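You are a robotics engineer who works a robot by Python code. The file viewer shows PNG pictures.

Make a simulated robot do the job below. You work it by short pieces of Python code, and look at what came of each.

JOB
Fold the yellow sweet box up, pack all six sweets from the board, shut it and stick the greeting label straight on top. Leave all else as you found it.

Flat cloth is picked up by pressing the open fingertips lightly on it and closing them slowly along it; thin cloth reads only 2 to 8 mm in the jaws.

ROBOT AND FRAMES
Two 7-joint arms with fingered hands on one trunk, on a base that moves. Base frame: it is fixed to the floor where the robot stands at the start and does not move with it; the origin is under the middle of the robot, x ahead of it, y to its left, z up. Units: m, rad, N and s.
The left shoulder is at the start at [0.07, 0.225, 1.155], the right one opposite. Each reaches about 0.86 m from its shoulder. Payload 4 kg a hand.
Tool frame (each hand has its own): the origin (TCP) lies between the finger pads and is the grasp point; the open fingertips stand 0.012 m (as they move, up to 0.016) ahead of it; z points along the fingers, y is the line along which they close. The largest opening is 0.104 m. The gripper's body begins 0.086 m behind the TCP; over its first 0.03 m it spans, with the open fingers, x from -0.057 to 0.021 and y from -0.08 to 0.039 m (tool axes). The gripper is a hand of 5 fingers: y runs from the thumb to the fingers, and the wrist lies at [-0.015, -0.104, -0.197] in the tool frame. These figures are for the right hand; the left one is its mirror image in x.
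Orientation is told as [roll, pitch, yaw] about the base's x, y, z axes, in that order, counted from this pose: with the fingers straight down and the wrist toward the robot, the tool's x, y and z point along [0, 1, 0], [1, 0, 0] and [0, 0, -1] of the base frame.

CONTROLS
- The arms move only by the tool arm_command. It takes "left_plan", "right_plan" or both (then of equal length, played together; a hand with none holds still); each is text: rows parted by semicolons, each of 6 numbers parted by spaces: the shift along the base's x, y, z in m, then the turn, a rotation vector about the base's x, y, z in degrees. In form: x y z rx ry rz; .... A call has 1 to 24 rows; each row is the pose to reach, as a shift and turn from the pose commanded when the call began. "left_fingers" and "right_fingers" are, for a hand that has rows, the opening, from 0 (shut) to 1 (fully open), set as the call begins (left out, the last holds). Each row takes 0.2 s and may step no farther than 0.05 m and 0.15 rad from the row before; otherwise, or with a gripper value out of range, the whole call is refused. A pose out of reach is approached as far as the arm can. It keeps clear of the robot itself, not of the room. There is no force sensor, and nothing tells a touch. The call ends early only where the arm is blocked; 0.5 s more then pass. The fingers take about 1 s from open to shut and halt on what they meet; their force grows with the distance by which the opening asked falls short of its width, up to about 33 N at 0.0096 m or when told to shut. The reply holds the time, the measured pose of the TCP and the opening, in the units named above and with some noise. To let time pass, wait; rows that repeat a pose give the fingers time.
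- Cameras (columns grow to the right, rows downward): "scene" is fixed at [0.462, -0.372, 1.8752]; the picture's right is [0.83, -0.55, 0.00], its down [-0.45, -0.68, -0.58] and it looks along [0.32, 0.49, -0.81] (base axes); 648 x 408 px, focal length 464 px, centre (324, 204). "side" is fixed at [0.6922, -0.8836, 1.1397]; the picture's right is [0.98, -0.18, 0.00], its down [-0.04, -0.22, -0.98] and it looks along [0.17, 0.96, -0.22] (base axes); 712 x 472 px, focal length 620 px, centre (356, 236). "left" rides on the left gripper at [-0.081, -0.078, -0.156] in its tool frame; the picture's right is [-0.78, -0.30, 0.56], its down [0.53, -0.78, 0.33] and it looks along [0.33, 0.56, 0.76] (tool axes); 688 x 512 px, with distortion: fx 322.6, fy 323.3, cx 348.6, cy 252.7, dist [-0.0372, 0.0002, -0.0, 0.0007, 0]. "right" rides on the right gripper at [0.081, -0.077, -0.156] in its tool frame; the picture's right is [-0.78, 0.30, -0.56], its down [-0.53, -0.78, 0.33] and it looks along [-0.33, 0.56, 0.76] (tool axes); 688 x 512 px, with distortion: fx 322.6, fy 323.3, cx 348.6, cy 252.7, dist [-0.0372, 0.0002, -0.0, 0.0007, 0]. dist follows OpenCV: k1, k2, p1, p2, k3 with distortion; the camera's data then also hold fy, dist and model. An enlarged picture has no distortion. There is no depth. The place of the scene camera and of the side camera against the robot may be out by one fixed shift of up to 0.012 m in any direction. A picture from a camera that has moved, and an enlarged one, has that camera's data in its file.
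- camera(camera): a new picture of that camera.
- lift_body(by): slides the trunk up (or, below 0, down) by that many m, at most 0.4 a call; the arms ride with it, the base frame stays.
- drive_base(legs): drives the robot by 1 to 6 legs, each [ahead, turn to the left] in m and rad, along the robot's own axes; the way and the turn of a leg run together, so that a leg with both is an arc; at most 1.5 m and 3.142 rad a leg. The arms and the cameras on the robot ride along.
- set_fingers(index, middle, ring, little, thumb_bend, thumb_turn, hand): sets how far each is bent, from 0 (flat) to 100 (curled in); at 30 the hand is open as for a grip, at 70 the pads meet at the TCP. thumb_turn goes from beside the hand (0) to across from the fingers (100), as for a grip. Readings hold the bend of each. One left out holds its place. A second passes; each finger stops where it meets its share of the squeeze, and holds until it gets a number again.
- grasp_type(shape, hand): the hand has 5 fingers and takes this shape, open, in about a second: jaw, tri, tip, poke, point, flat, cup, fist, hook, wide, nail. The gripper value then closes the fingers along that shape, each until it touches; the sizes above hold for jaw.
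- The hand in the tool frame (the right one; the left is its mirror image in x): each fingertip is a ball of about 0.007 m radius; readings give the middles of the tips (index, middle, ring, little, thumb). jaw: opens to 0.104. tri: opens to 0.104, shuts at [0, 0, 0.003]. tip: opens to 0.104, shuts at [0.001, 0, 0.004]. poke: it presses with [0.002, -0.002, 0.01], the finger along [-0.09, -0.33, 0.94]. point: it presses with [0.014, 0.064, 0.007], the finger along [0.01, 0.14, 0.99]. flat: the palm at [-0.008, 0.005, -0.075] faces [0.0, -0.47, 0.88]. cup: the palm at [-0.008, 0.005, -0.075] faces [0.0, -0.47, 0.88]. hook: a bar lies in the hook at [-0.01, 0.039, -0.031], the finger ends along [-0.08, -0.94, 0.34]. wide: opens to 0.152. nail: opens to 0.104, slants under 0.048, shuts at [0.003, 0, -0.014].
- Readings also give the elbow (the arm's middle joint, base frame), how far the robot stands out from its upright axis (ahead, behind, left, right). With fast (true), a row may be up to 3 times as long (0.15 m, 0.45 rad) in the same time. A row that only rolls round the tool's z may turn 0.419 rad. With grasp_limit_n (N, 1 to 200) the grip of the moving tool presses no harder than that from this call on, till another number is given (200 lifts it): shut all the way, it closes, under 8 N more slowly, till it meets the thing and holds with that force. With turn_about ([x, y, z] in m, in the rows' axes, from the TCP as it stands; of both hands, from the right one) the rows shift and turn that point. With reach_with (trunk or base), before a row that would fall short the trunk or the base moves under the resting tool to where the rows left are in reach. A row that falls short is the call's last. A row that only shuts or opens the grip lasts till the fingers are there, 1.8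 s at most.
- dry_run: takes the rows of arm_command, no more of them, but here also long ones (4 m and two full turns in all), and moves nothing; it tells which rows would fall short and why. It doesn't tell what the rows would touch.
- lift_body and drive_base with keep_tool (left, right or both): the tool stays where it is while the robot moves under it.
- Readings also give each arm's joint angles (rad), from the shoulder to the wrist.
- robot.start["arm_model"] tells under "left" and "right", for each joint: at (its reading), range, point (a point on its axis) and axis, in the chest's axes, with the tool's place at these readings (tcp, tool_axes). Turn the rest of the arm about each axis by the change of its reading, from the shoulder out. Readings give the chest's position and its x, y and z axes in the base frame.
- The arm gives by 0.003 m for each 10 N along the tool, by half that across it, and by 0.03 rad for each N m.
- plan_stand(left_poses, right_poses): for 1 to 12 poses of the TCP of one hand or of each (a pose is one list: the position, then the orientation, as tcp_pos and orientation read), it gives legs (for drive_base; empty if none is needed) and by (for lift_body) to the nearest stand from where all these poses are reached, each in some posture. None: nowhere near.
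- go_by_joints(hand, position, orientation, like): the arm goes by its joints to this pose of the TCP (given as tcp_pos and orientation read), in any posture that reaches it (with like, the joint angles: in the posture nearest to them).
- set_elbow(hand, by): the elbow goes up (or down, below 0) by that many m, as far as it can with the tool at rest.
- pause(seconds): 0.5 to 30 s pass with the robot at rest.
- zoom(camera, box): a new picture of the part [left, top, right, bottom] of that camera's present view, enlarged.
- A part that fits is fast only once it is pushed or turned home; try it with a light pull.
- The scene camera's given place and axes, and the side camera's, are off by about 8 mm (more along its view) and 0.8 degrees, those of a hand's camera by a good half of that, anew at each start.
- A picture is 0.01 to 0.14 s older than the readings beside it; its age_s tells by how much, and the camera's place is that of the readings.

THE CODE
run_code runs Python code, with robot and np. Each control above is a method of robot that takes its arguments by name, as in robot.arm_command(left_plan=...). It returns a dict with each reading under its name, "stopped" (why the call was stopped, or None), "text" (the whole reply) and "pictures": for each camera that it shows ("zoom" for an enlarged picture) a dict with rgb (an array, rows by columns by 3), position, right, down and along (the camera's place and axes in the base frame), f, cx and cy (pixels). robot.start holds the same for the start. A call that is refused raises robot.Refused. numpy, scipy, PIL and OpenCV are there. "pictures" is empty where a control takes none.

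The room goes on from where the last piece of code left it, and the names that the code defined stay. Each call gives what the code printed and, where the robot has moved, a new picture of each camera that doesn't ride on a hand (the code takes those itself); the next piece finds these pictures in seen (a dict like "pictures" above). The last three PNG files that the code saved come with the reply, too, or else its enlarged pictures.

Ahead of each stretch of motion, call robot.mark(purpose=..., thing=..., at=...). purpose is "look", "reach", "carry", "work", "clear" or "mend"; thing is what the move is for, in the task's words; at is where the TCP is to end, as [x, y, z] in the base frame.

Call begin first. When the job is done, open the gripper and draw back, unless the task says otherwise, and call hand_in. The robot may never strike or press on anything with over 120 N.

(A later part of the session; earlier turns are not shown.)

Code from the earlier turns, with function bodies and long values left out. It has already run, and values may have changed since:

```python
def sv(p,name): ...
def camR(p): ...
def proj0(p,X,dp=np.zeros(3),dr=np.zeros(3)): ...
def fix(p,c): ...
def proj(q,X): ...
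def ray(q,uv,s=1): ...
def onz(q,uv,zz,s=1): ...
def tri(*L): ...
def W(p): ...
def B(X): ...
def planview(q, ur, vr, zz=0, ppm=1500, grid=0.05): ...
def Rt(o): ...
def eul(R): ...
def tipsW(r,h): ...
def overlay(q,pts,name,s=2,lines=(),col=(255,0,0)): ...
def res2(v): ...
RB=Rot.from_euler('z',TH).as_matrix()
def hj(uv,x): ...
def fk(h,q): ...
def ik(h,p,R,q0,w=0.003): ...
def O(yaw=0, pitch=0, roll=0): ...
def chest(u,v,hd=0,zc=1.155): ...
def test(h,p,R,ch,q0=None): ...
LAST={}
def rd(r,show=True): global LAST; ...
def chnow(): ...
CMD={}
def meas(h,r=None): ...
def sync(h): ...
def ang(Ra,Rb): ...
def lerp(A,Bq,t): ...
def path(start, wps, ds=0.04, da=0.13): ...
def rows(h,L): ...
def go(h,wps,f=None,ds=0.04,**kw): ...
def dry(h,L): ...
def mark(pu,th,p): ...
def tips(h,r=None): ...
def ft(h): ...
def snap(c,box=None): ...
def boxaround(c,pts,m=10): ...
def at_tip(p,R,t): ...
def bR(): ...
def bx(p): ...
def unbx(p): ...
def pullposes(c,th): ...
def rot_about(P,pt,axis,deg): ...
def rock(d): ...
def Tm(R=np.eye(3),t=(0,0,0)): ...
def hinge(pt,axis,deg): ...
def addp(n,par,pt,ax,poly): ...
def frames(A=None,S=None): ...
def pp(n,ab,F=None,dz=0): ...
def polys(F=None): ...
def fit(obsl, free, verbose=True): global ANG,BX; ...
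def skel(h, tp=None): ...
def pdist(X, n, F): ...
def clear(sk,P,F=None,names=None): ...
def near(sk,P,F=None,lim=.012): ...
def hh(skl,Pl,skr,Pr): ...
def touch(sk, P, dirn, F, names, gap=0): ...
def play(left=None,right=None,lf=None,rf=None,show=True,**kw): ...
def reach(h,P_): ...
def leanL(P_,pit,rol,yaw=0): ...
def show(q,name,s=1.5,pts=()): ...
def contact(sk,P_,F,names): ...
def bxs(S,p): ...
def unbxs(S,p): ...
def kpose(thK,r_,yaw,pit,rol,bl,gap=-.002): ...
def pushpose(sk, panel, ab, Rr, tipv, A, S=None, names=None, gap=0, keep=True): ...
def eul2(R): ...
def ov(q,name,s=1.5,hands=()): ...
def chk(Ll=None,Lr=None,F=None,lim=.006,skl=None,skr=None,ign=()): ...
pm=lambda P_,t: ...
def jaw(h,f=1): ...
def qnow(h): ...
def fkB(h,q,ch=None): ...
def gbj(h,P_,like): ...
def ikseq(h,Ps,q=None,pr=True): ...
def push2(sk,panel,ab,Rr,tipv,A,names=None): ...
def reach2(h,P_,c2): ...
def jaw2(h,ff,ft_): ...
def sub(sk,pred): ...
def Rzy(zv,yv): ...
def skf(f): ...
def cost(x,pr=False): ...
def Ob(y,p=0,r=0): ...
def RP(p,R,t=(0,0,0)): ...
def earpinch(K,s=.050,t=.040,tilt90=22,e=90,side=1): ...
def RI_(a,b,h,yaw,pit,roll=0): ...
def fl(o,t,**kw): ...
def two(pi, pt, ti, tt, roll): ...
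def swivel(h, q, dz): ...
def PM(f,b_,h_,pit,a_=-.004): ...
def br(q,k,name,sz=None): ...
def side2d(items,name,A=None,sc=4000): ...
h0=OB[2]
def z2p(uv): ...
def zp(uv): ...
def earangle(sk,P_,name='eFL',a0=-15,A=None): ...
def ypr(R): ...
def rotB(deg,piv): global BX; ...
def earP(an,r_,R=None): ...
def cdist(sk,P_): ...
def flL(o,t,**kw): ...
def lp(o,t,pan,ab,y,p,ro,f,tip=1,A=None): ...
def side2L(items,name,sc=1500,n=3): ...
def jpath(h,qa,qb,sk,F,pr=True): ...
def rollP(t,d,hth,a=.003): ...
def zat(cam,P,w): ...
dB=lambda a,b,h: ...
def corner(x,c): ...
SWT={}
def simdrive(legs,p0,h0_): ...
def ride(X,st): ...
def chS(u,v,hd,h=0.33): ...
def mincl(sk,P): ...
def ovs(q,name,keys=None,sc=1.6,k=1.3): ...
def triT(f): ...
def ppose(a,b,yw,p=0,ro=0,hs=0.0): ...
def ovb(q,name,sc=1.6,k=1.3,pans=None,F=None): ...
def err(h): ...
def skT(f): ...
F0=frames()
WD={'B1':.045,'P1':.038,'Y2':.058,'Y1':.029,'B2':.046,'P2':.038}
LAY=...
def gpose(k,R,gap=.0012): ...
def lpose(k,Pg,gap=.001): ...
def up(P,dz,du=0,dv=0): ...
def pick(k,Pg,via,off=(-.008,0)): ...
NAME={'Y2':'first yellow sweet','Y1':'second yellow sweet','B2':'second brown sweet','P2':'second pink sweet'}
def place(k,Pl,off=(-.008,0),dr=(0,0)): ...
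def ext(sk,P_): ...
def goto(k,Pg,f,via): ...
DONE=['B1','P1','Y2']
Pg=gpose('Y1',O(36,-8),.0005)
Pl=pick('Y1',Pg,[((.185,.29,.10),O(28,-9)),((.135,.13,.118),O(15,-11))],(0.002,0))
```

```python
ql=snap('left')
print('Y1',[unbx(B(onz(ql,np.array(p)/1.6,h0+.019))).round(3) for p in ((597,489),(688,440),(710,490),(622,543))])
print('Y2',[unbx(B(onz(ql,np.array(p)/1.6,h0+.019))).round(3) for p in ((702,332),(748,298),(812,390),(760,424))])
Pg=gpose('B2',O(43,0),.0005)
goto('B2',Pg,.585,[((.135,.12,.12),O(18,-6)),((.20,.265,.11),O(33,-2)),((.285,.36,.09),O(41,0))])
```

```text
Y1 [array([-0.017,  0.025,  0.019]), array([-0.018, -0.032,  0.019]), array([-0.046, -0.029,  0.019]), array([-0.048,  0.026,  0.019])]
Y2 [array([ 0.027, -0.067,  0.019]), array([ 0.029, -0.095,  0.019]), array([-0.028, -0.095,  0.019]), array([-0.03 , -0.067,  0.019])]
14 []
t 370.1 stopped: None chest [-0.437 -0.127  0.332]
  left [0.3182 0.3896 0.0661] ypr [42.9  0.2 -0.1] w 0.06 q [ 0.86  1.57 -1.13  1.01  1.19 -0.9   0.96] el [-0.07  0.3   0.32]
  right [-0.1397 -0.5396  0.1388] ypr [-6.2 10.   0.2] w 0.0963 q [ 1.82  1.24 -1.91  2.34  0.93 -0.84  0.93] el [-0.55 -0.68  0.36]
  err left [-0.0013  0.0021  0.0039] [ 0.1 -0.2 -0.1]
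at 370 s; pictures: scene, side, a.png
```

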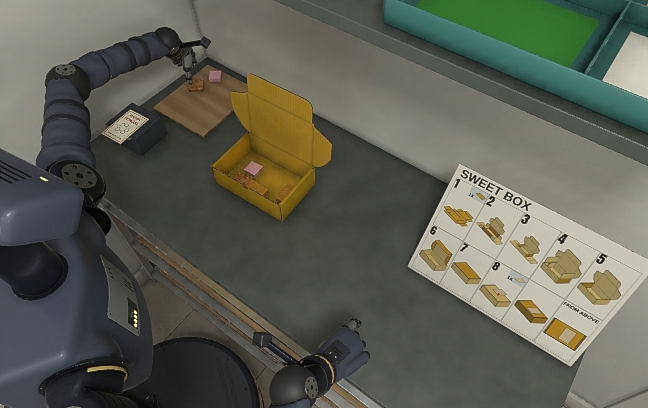

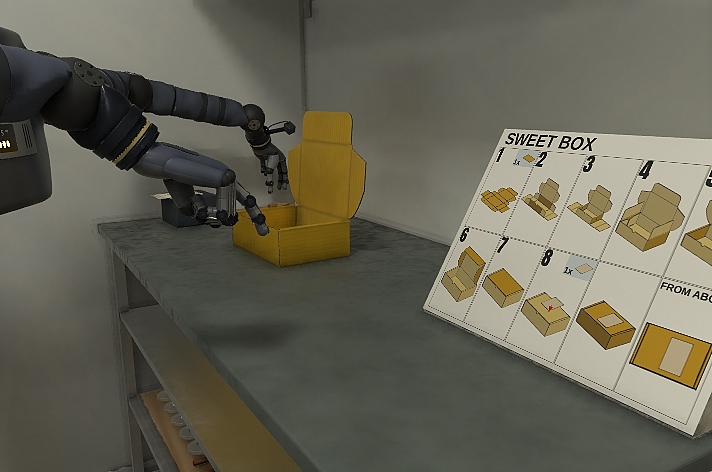

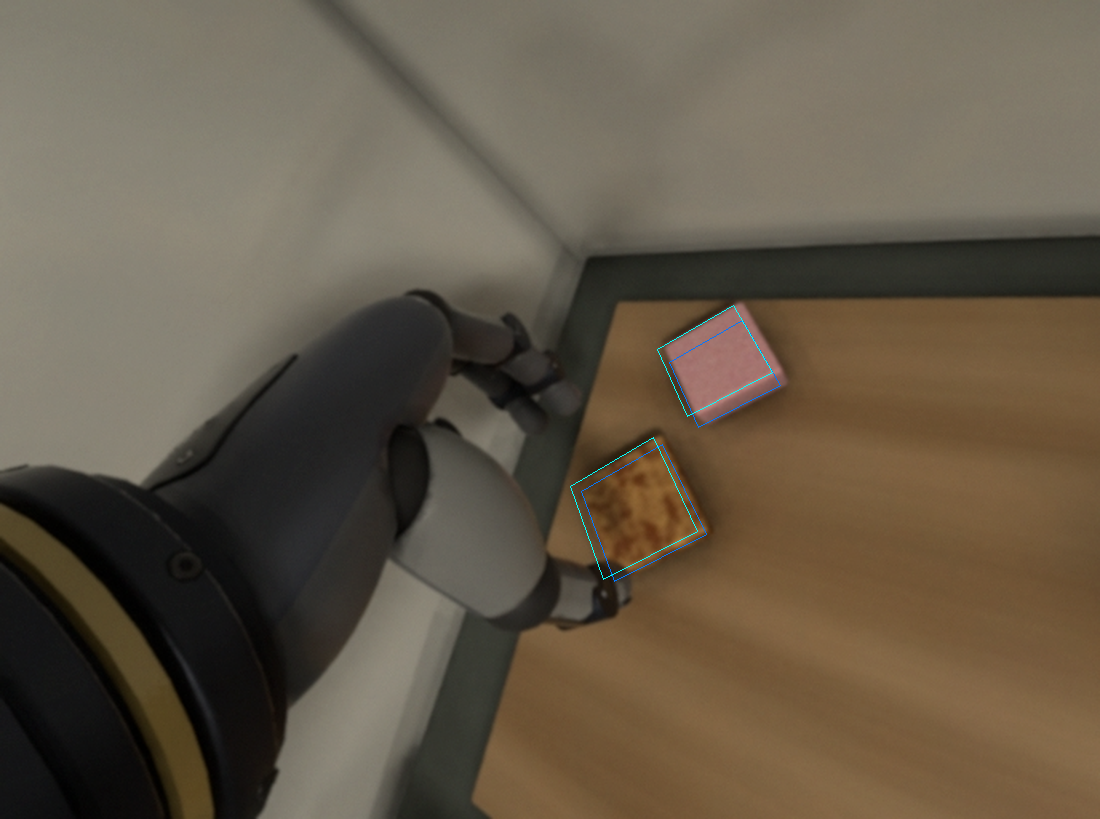

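```python
def pick(k,Pg,via,off=(-.008,0)):
    r=go('left',[(up(Pg,.012)[0],Pg[1],.017),(Pg[0],Pg[1],.007)],show=False); e=err('left'); print('err',e.round(4),play.ok)
    if not play.ok: return None
    if e[2]>.0012 or np.linalg.norm(e[:2])>.002:
        Pg=(Pg[0]-e,Pg[1]); r=play(left=[Pg],show=False); print('now',meas('left')[0].round(4))
    Pm=meas('left'); Pl=lpose(k,Pm)
    mark('carry',NAME[k],Pl[0])
    r=play(left=[Pg],lf=0,grasp_limit_n=5,show=False); w=LAST['left_gripper_width']; print('w',w); ft('left')
    br(zat('left',Pg[0],220),1.4,'a.png')
    if abs(w-WD[k])>.005: print('odd width'); return Pl
    L=path(Pg,[(up(Pg,.012)[0],None,.012),(up(Pg,.04,-.008,-.004)[0],None,.03)]+via+[up(Pl,.095,*off)],.045)
    sk=skT(WD[k]/.104); bad=[(i,near(sk,P_,F0,.015)) for i,P_ in enumerate(L[3:]) if near(sk,P_,F0,.015)]; print(len(L),bad)
    if any(v[0]<.004 for _,d in bad for v in d.values()): print('too near'); return Pl
    r=play(left=L); ovb(snap('left'),'b.png',pans=['F','K','iL','iR']); return Pl
SWT['B2'][:2]+=[.0015,-.0003]; Pg=gpose('B2',O(43,0),.0006); Pg=(Pg[0]+Pg[1]@[-.005,0,0],Pg[1]); print(Pg[0])
LAY['B2']=(.016,-.038,0,7,0)
Pl=pick('B2',Pg,[((.20,.26,.108),O(31,2)),((.14,.12,.118),O(16,5))],(-.012,0))
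```

```text
[0.3243 0.3835 0.0173]
err [-0.0012  0.0002  0.0004] True
w 0.0449
left tri [54.0, 54.0, 95.0, 96.0, 52.0, 100.0] [[-0.0089, 0.028, 0.0043], [0.0086, 0.0284, 0.0039], [0.0247, -0.0077, -0.0552], [0.0356, -0.0074, -0.0626], [0.0009, -0.0324, 0.0033]]
15 []
t 375.9 stopped: None chest [-0.438 -0.126  0.33 ]
  left [ 0.1607 -0.0998  0.1127] ypr [3.4 7.2 0. ] w 0.0422 q [ 1.    1.17 -1.05  2.23  0.62 -1.68  1.51] el [-0.    0.22  0.26]
  right [-0.1394 -0.5389  0.1391] ypr [-6.2 10.   0.2] w 0.0963 q [ 1.82  1.24 -1.91  2.34  0.93 -0.84  0.92] el [-0.55 -0.68  0.35]
  err left [-0.0004 -0.0004  0.0019] [ 0.  -0.2  0.4]
at 376 s; pictures: scene, side, a.png, b.png
```

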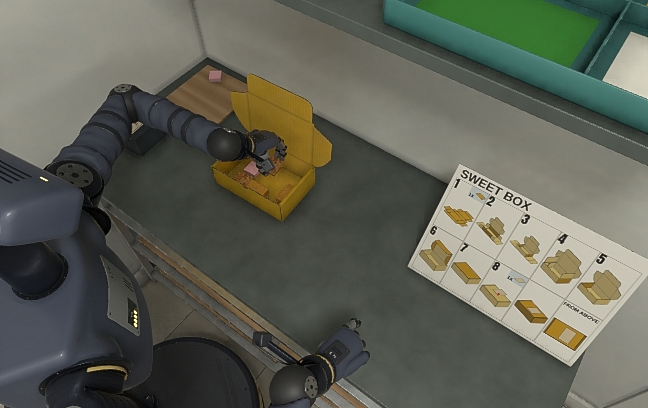

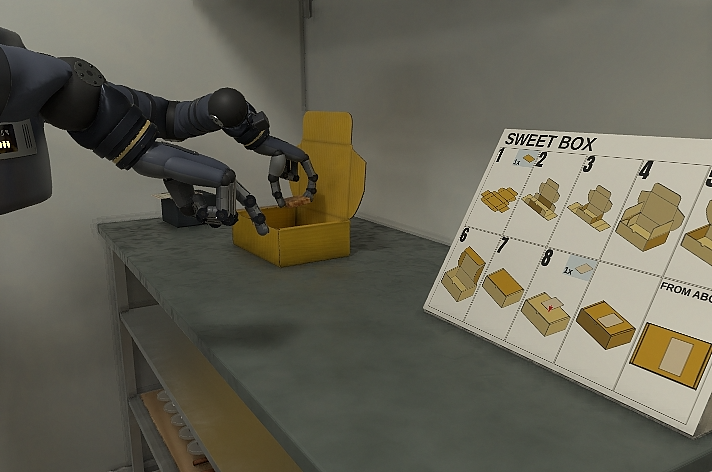

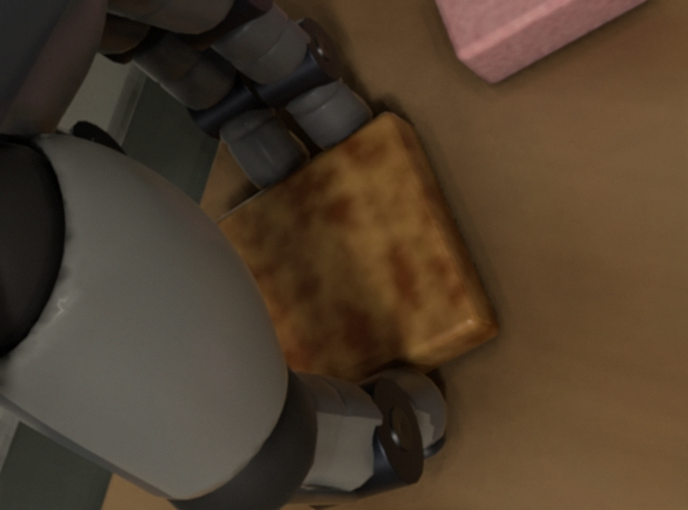

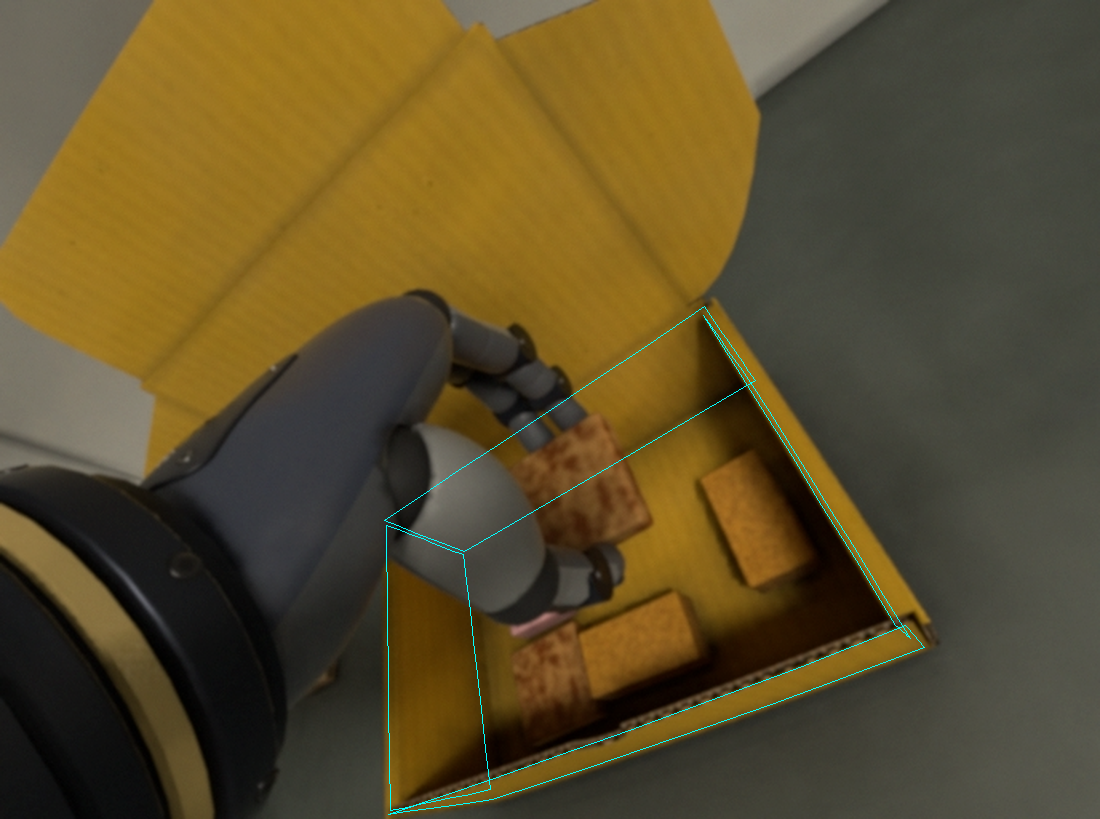

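```python
def intool(q,uv,z,h='left'):
    P_=meas(h); o=(B(q['o'])-P_[0])@P_[1]; d=(ray(q,np.array(uv,float))@RB)@P_[1]; return o+d*(z-o[2])/d[2]
ql=snap('left'); qz=zat('left',meas('left')[0],200); br(qz,1.4,'a.png')
for p in ((596,413),(645,525),(652,521)): print([intool(ql,np.array(p)/1.6,z).round(4) for z in (.002,.012)])
print(unbx(Pl[0]), ft('left'))
br(zat('side',meas('left')[0],90),1.3,'b.png')
```

```text
[array([-0.02 ,  0.02 ,  0.002]), array([-0.0165,  0.0264,  0.012 ])]
[array([-0.0207, -0.0279,  0.002 ]), array([-0.0172, -0.0245,  0.012 ])]
[array([-0.0235, -0.0278,  0.002 ]), array([-0.0202, -0.0244,  0.012 ])]
left tri [54.0, 54.0, 100.0, 100.0, 53.0, 100.0] [[-0.0079, 0.0265, 0.0035], [0.0086, 0.0272, 0.0041], [0.0247, -0.0047, -0.0638], [0.0363, -0.0059, -0.0694], [-0.0003, -0.032, 0.0027]]
[ 0.0143 -0.0421  0.0158] None
at 376 s; pictures: a.png, b.png
```

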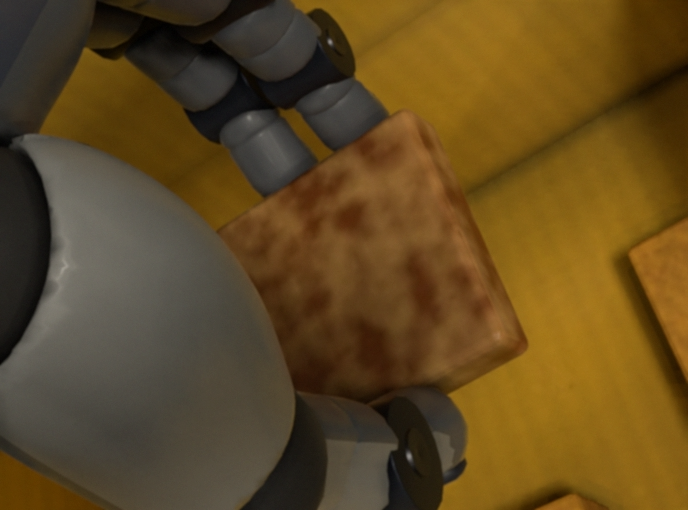

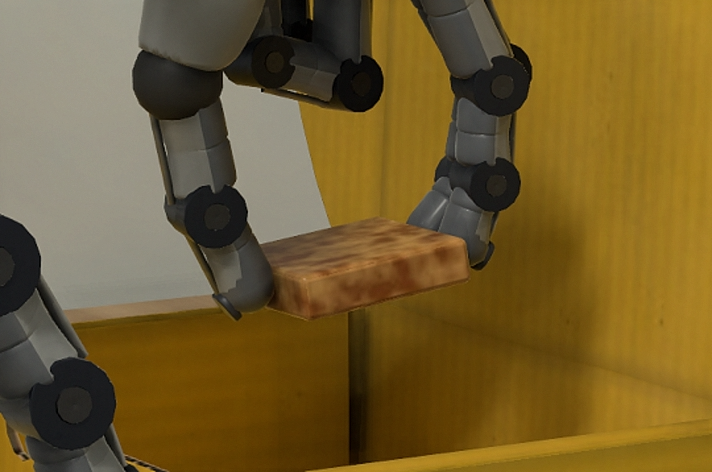

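```python
WD['B2']=.045
place('B2',up(Pl,0,.002,0),(-.012,0))
DONE.append('B2')
br(snap('scene',[190,110,350,230]),1.2,'c.png')
```

```text
err [-0.0011 -0.      0.0003] True 0.0422
0.0525
at 380 s; pictures: scene, side, a.png, b.png, c.png
```

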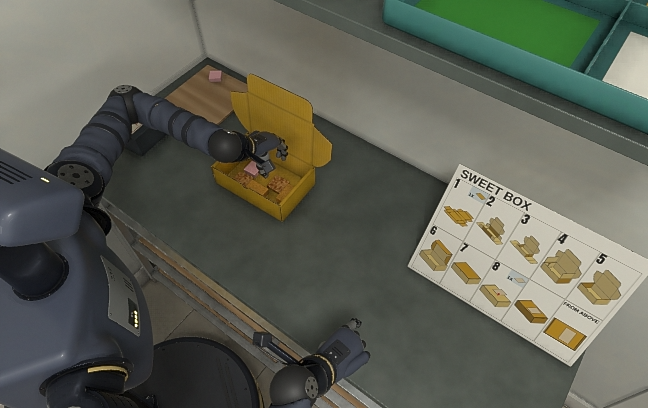

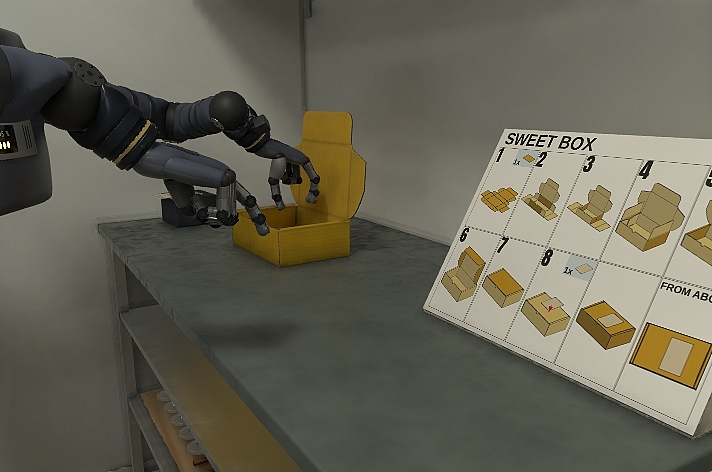

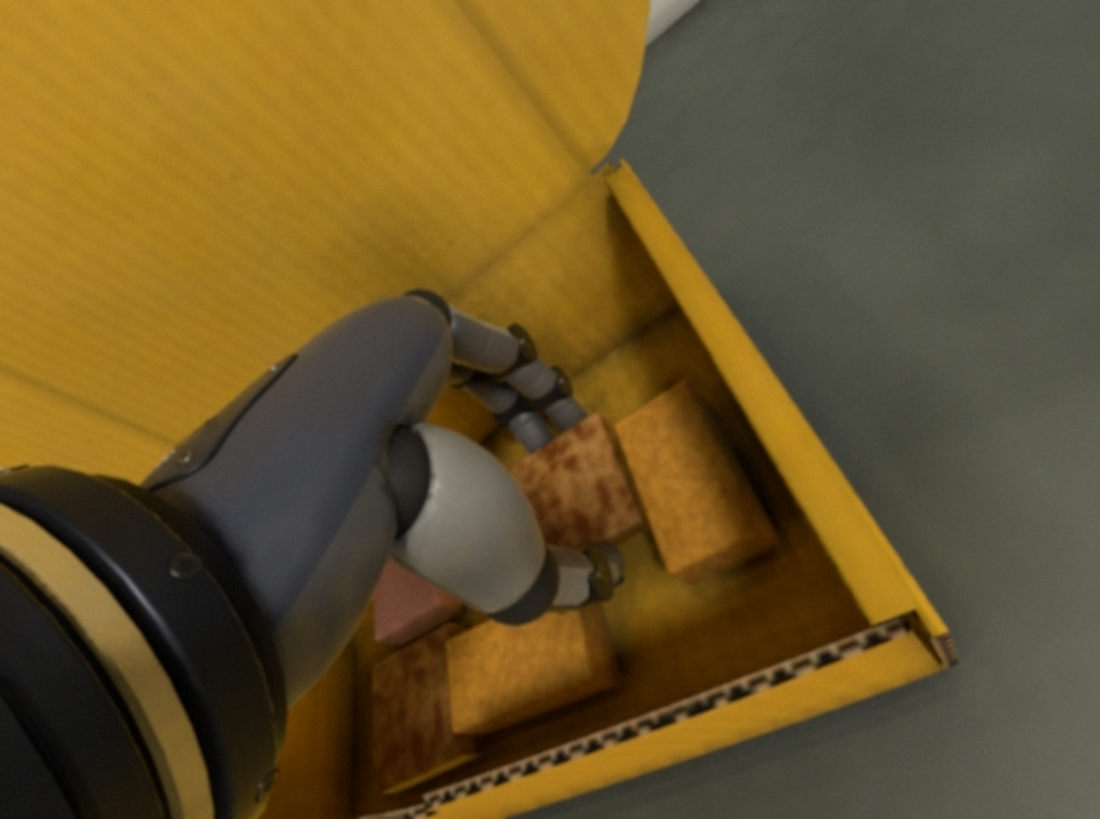

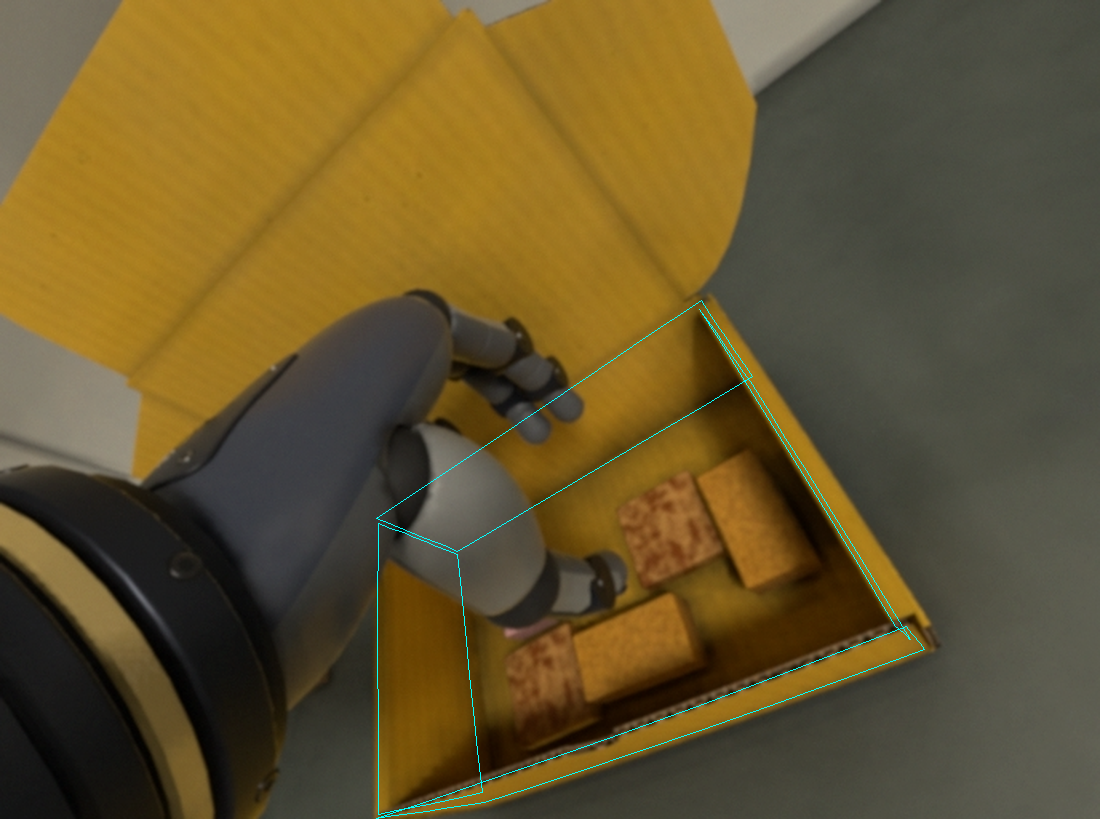

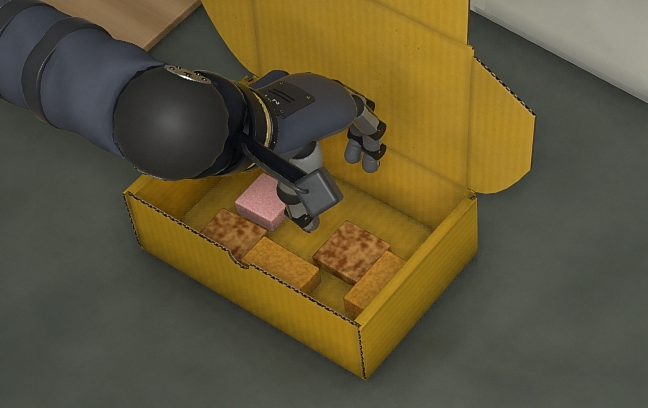

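```python
ql=snap('left')
print('B2',[unbx(B(onz(ql,np.array(p)/1.6,h0+.0105))).round(3) for p in ((618,512),(688,472),(724,551),(648,588))])
SWT['P2'][:2]+=[.002,-.0005]
Pg=gpose('P2',O(39,4),.0007); print(Pg[0],reach('left',Pg))
goto('P2',Pg,.5,[((.14,-.03,.118),O(7,7)),((.14,.12,.12),O(17,6)),((.21,.255,.11),O(29,5)),((.345,.345,.088),O(37,4))])
```

```text
B2 [array([ 0.034, -0.017,  0.01 ]), array([ 0.035, -0.062,  0.01 ]), array([-0.011, -0.062,  0.01 ]), array([-0.011, -0.019,  0.01 ])]
[0.3925 0.3673 0.0183] 0.629
16 []
t 384.2 stopped: None chest [-0.438 -0.127  0.33 ]
  left [0.3919 0.3677 0.0636] ypr [39.1  4.2  0.1] w 0.0525 q [ 1.    1.28 -0.94  0.63  0.97 -0.9   0.72] el [-0.01  0.24  0.28]
  right [-0.1388 -0.5388  0.1406] ypr [-6.2 10.   0.2] w 0.0963 q [ 1.82  1.24 -1.91  2.34  0.94 -0.84  0.92] el [-0.55 -0.68  0.35]
  err left [-0.0006  0.0004  0.0003] [ 0.2 -0.2  0.1]
at 384 s; pictures: scene, side, a.png
```

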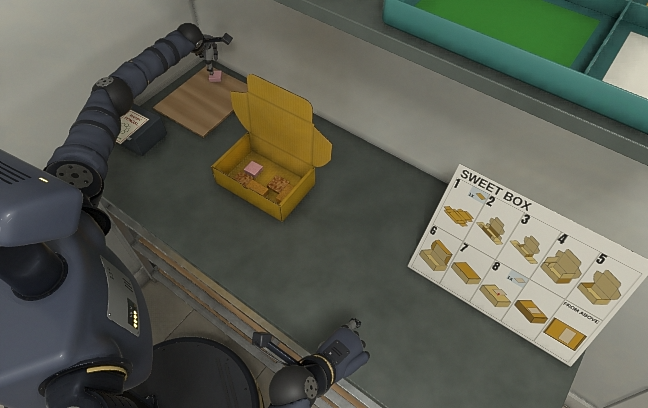

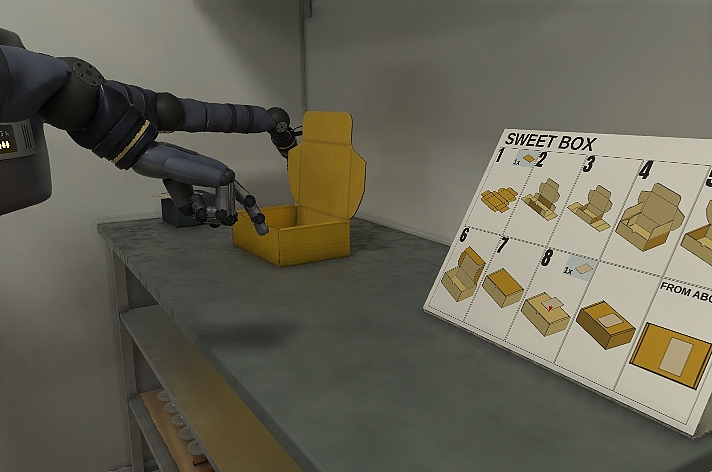

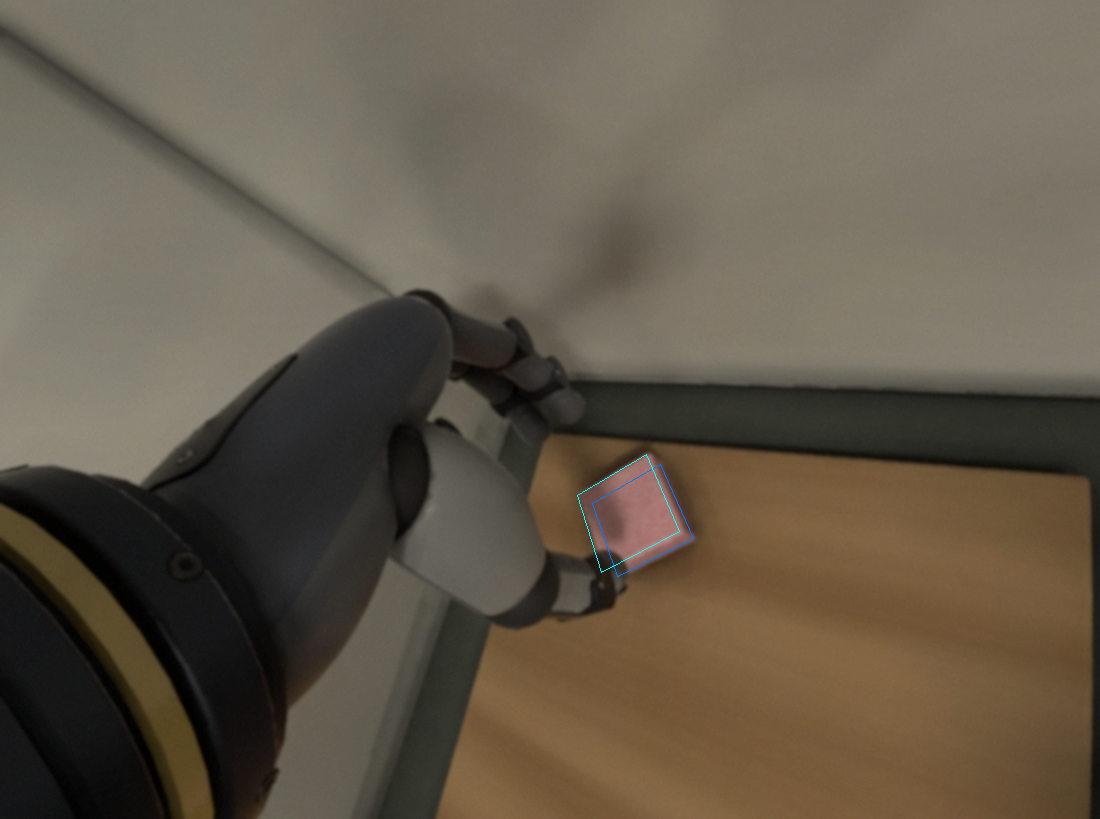

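```python
ql=snap('left'); wf=[B(onz(ql,np.array(p)/1.6,h0-.0035)).round(3) for p in ((620,381),(800,388),(1000,396))]; print(wf, ext(skT(.5),Pg))
LAY['P2']=(.024,.0085,0,11,0); WD['P2']=.037
if min(w[0] for w in wf)>ext(skT(.5),Pg)[1]+.006:
    Pl=pick('P2',Pg,[((.30,.31,.095),O(35,5)),((.20,.24,.11),O(28,7)),((.145,.12,.12),O(15,9))],(-.016,0))
```

```text
[array([ 0.464,  0.405, -0.003]), array([ 0.465,  0.311, -0.003]), array([ 0.465,  0.242, -0.003])] ('max u', np.float64(0.439), 'max v', np.float64(0.425))
err [-0.0009  0.0002  0.003 ] True
now [0.3919 0.3671 0.021 ]
w 0.033
left tri [61.0, 61.0, 98.0, 99.0, 55.0, 100.0] [[-0.009, 0.0195, 0.0042], [0.009, 0.0198, 0.0048], [0.0258, -0.0062, -0.0599], [0.0357, -0.0081, -0.0652], [0.001, -0.0335, 0.0029]]
15 []
t 391.2 stopped: None chest [-0.437 -0.128  0.332]
  left [ 0.1597 -0.0505  0.1155] ypr [ 2.9 10.9  0.1] w 0.0333 q [ 0.87  1.36 -0.97  2.33  0.57 -1.55  1.52] el [-0.03  0.26  0.29]
  right [-0.1375 -0.5401  0.1402] ypr [-6.2  9.9  0.2] w 0.0963 q [ 1.82  1.24 -1.91  2.34  0.93 -0.84  0.93] el [-0.55 -0.68  0.36]
  err left [-0.0022 -0.0022  0.0017] [ 0.1  0.1 -0. ]
at 391 s; pictures: scene, side, a.png, b.png
```

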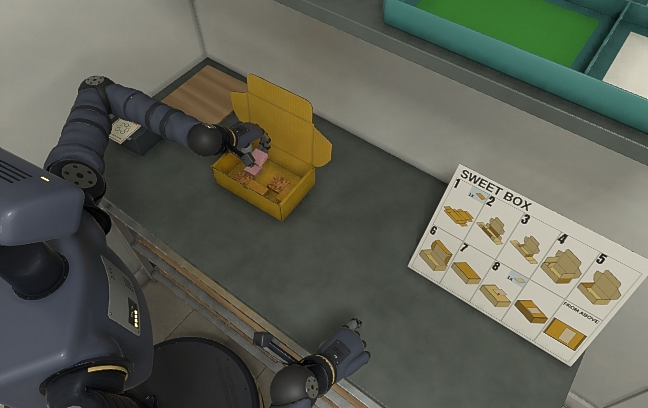

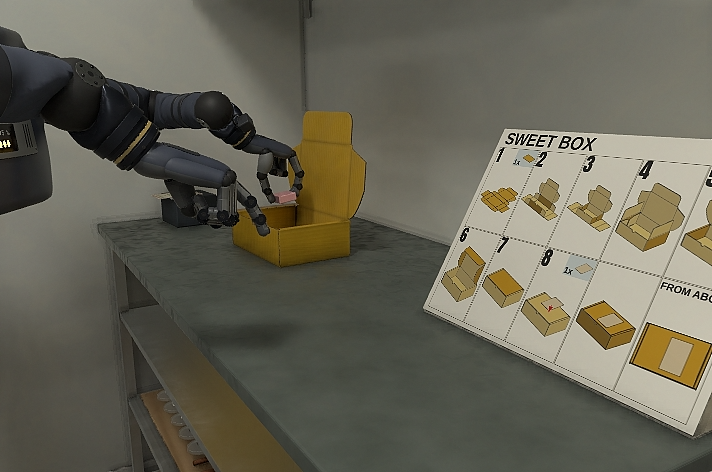

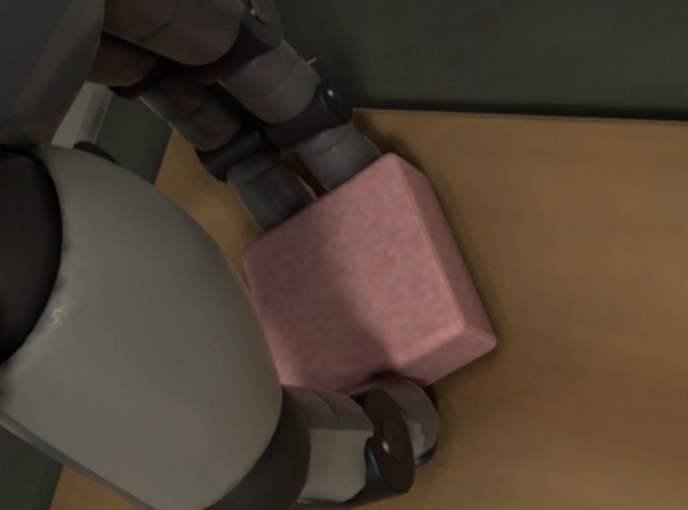

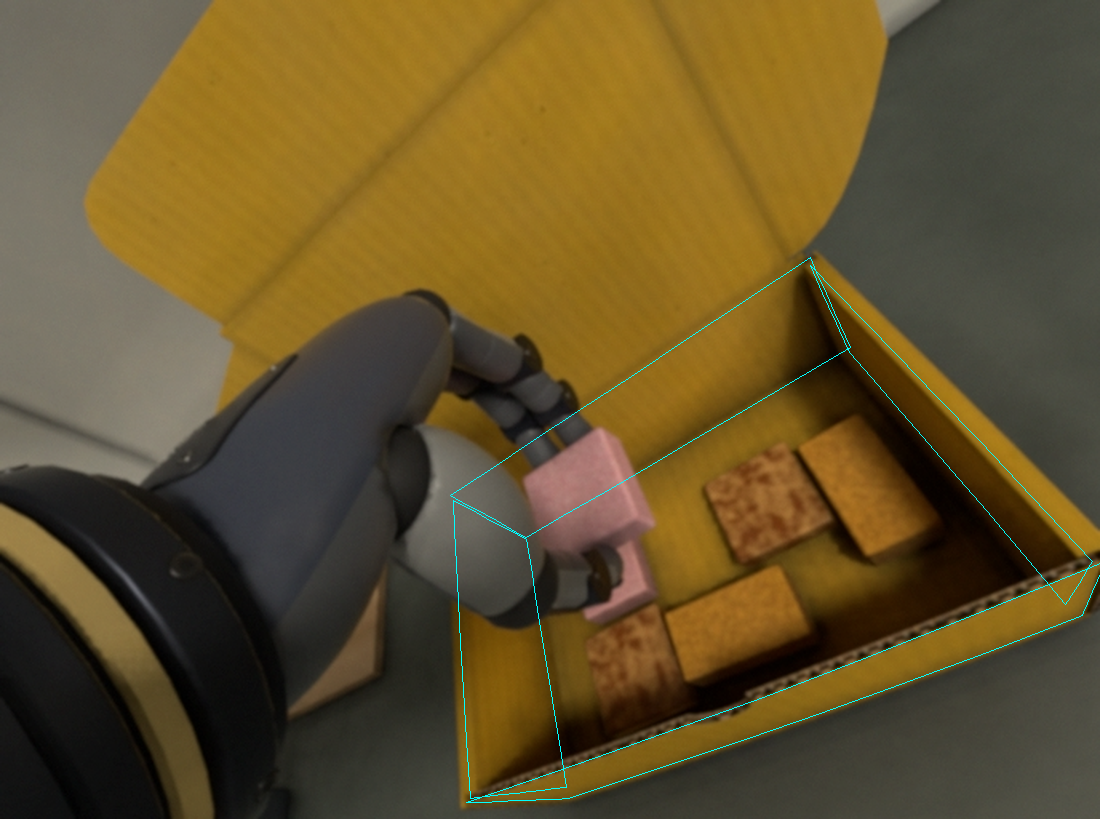

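```python
ql=snap('left')
for p in ((525,477),(600,428),(636,520)): print(intool(ql,np.array(p)/1.6,-.003).round(4))
Pl=(bx((.0262,.0085,.0185)),Ob(0,11,0)); print(near(skT(.4),Pl,F0,.008))
WD['P2']=.035
place('P2',Pl,(-.016,0))
DONE.append('P2')
br(snap('scene',[190,110,350,230]),1.2,'c.png')
```

```text
[ 0.0169  0.0104 -0.003 ]
[-0.0197  0.011  -0.003 ]
[-0.019  -0.0262 -0.003 ]
{'base': (0.0022, 'th2'), 'K': (-0.001, 'mid1'), 'lid': (0.0017, 'mid1'), 'counter': (0.0057, 'th2')}
err [-0.     -0.0005  0.001 ] True 0.0333
0.0415
at 395 s; pictures: scene, side, a.png, b.png, c.png
```

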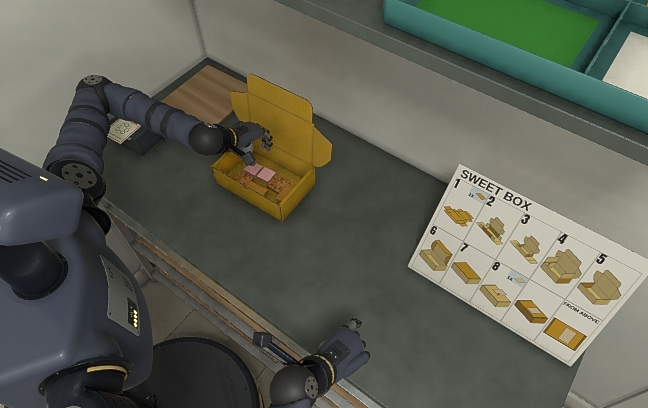

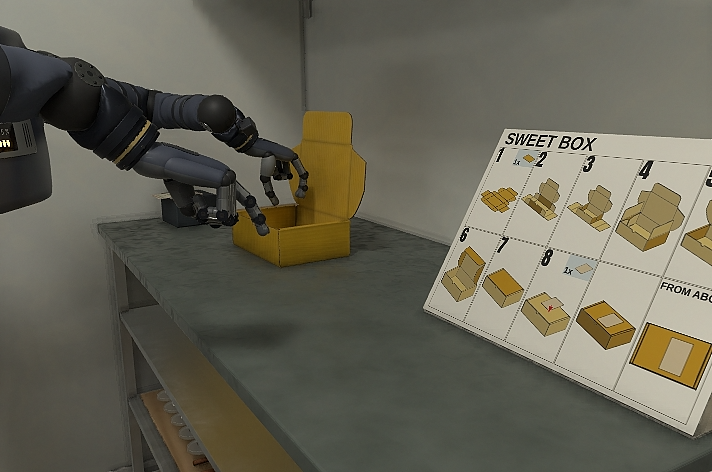

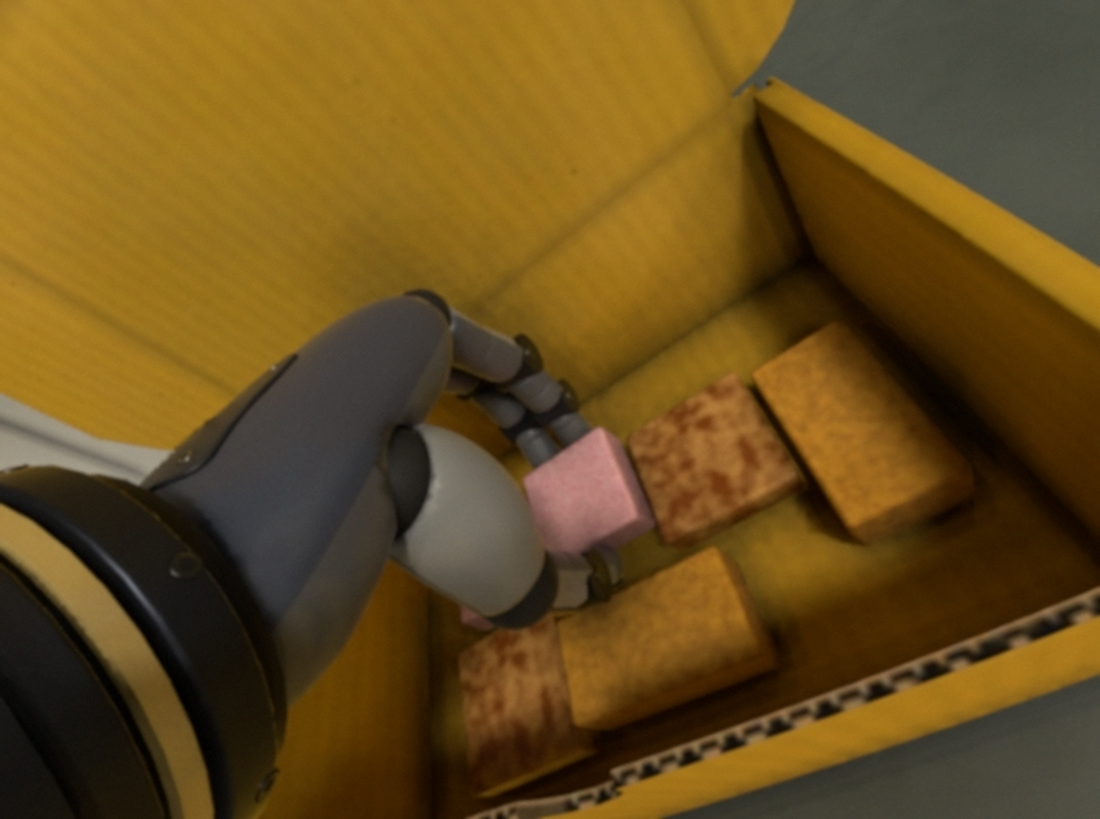

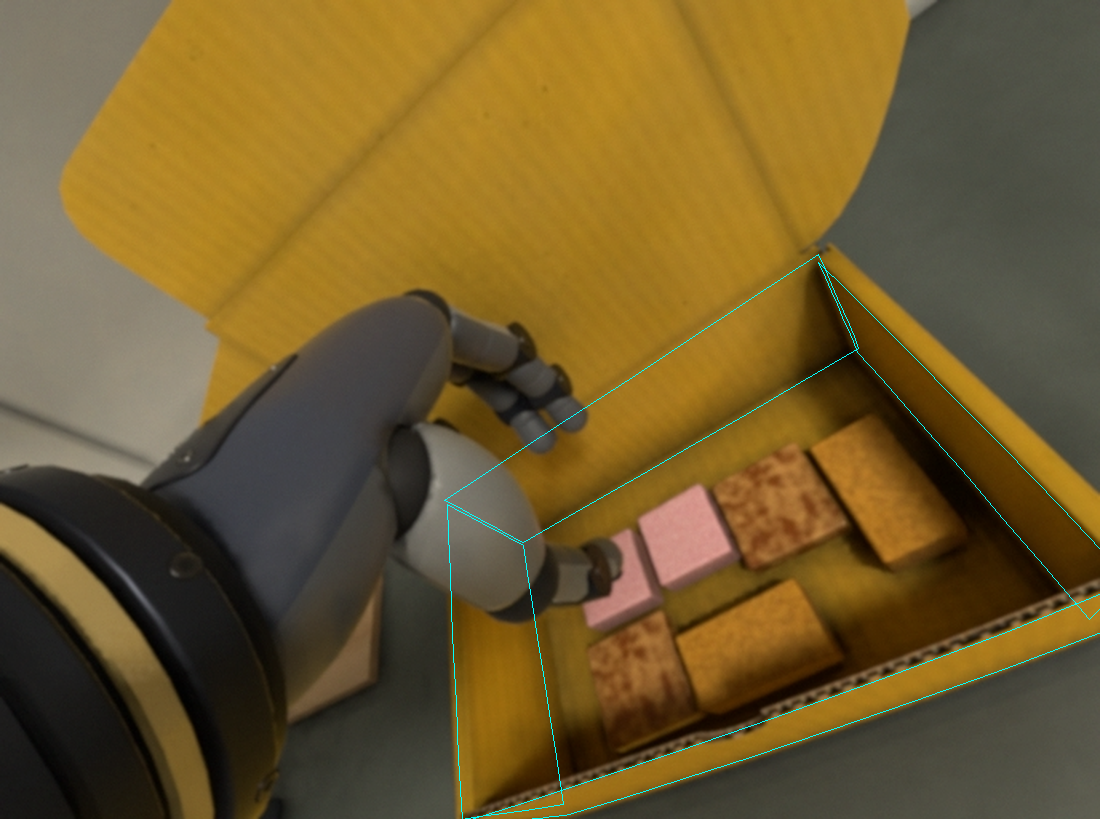

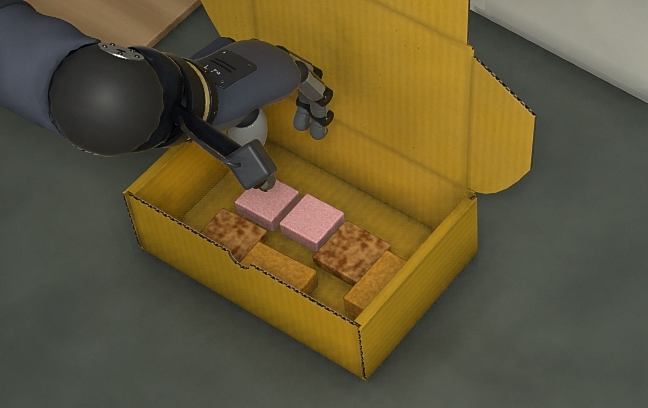

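```python
ql=snap('left'); qs=snap('side',[225,100,405,275]); qc=snap('scene',[195,60,365,230])
ovb(qs,'a.png',sc=1.5,pans=['F','K','lid','wL','wR','tuck']); ovb(qc,'b.png',sc=1.6,pans=['F','K','lid','wL','wR','tuck'])
br(ql,1.3,'c.png',(1376,1024))
print(qs['rgb'].shape,qc['rgb'].shape)
```

```text
(472, 712, 3) (408, 648, 3)
at 395 s; pictures: a.png, b.png, c.png
```

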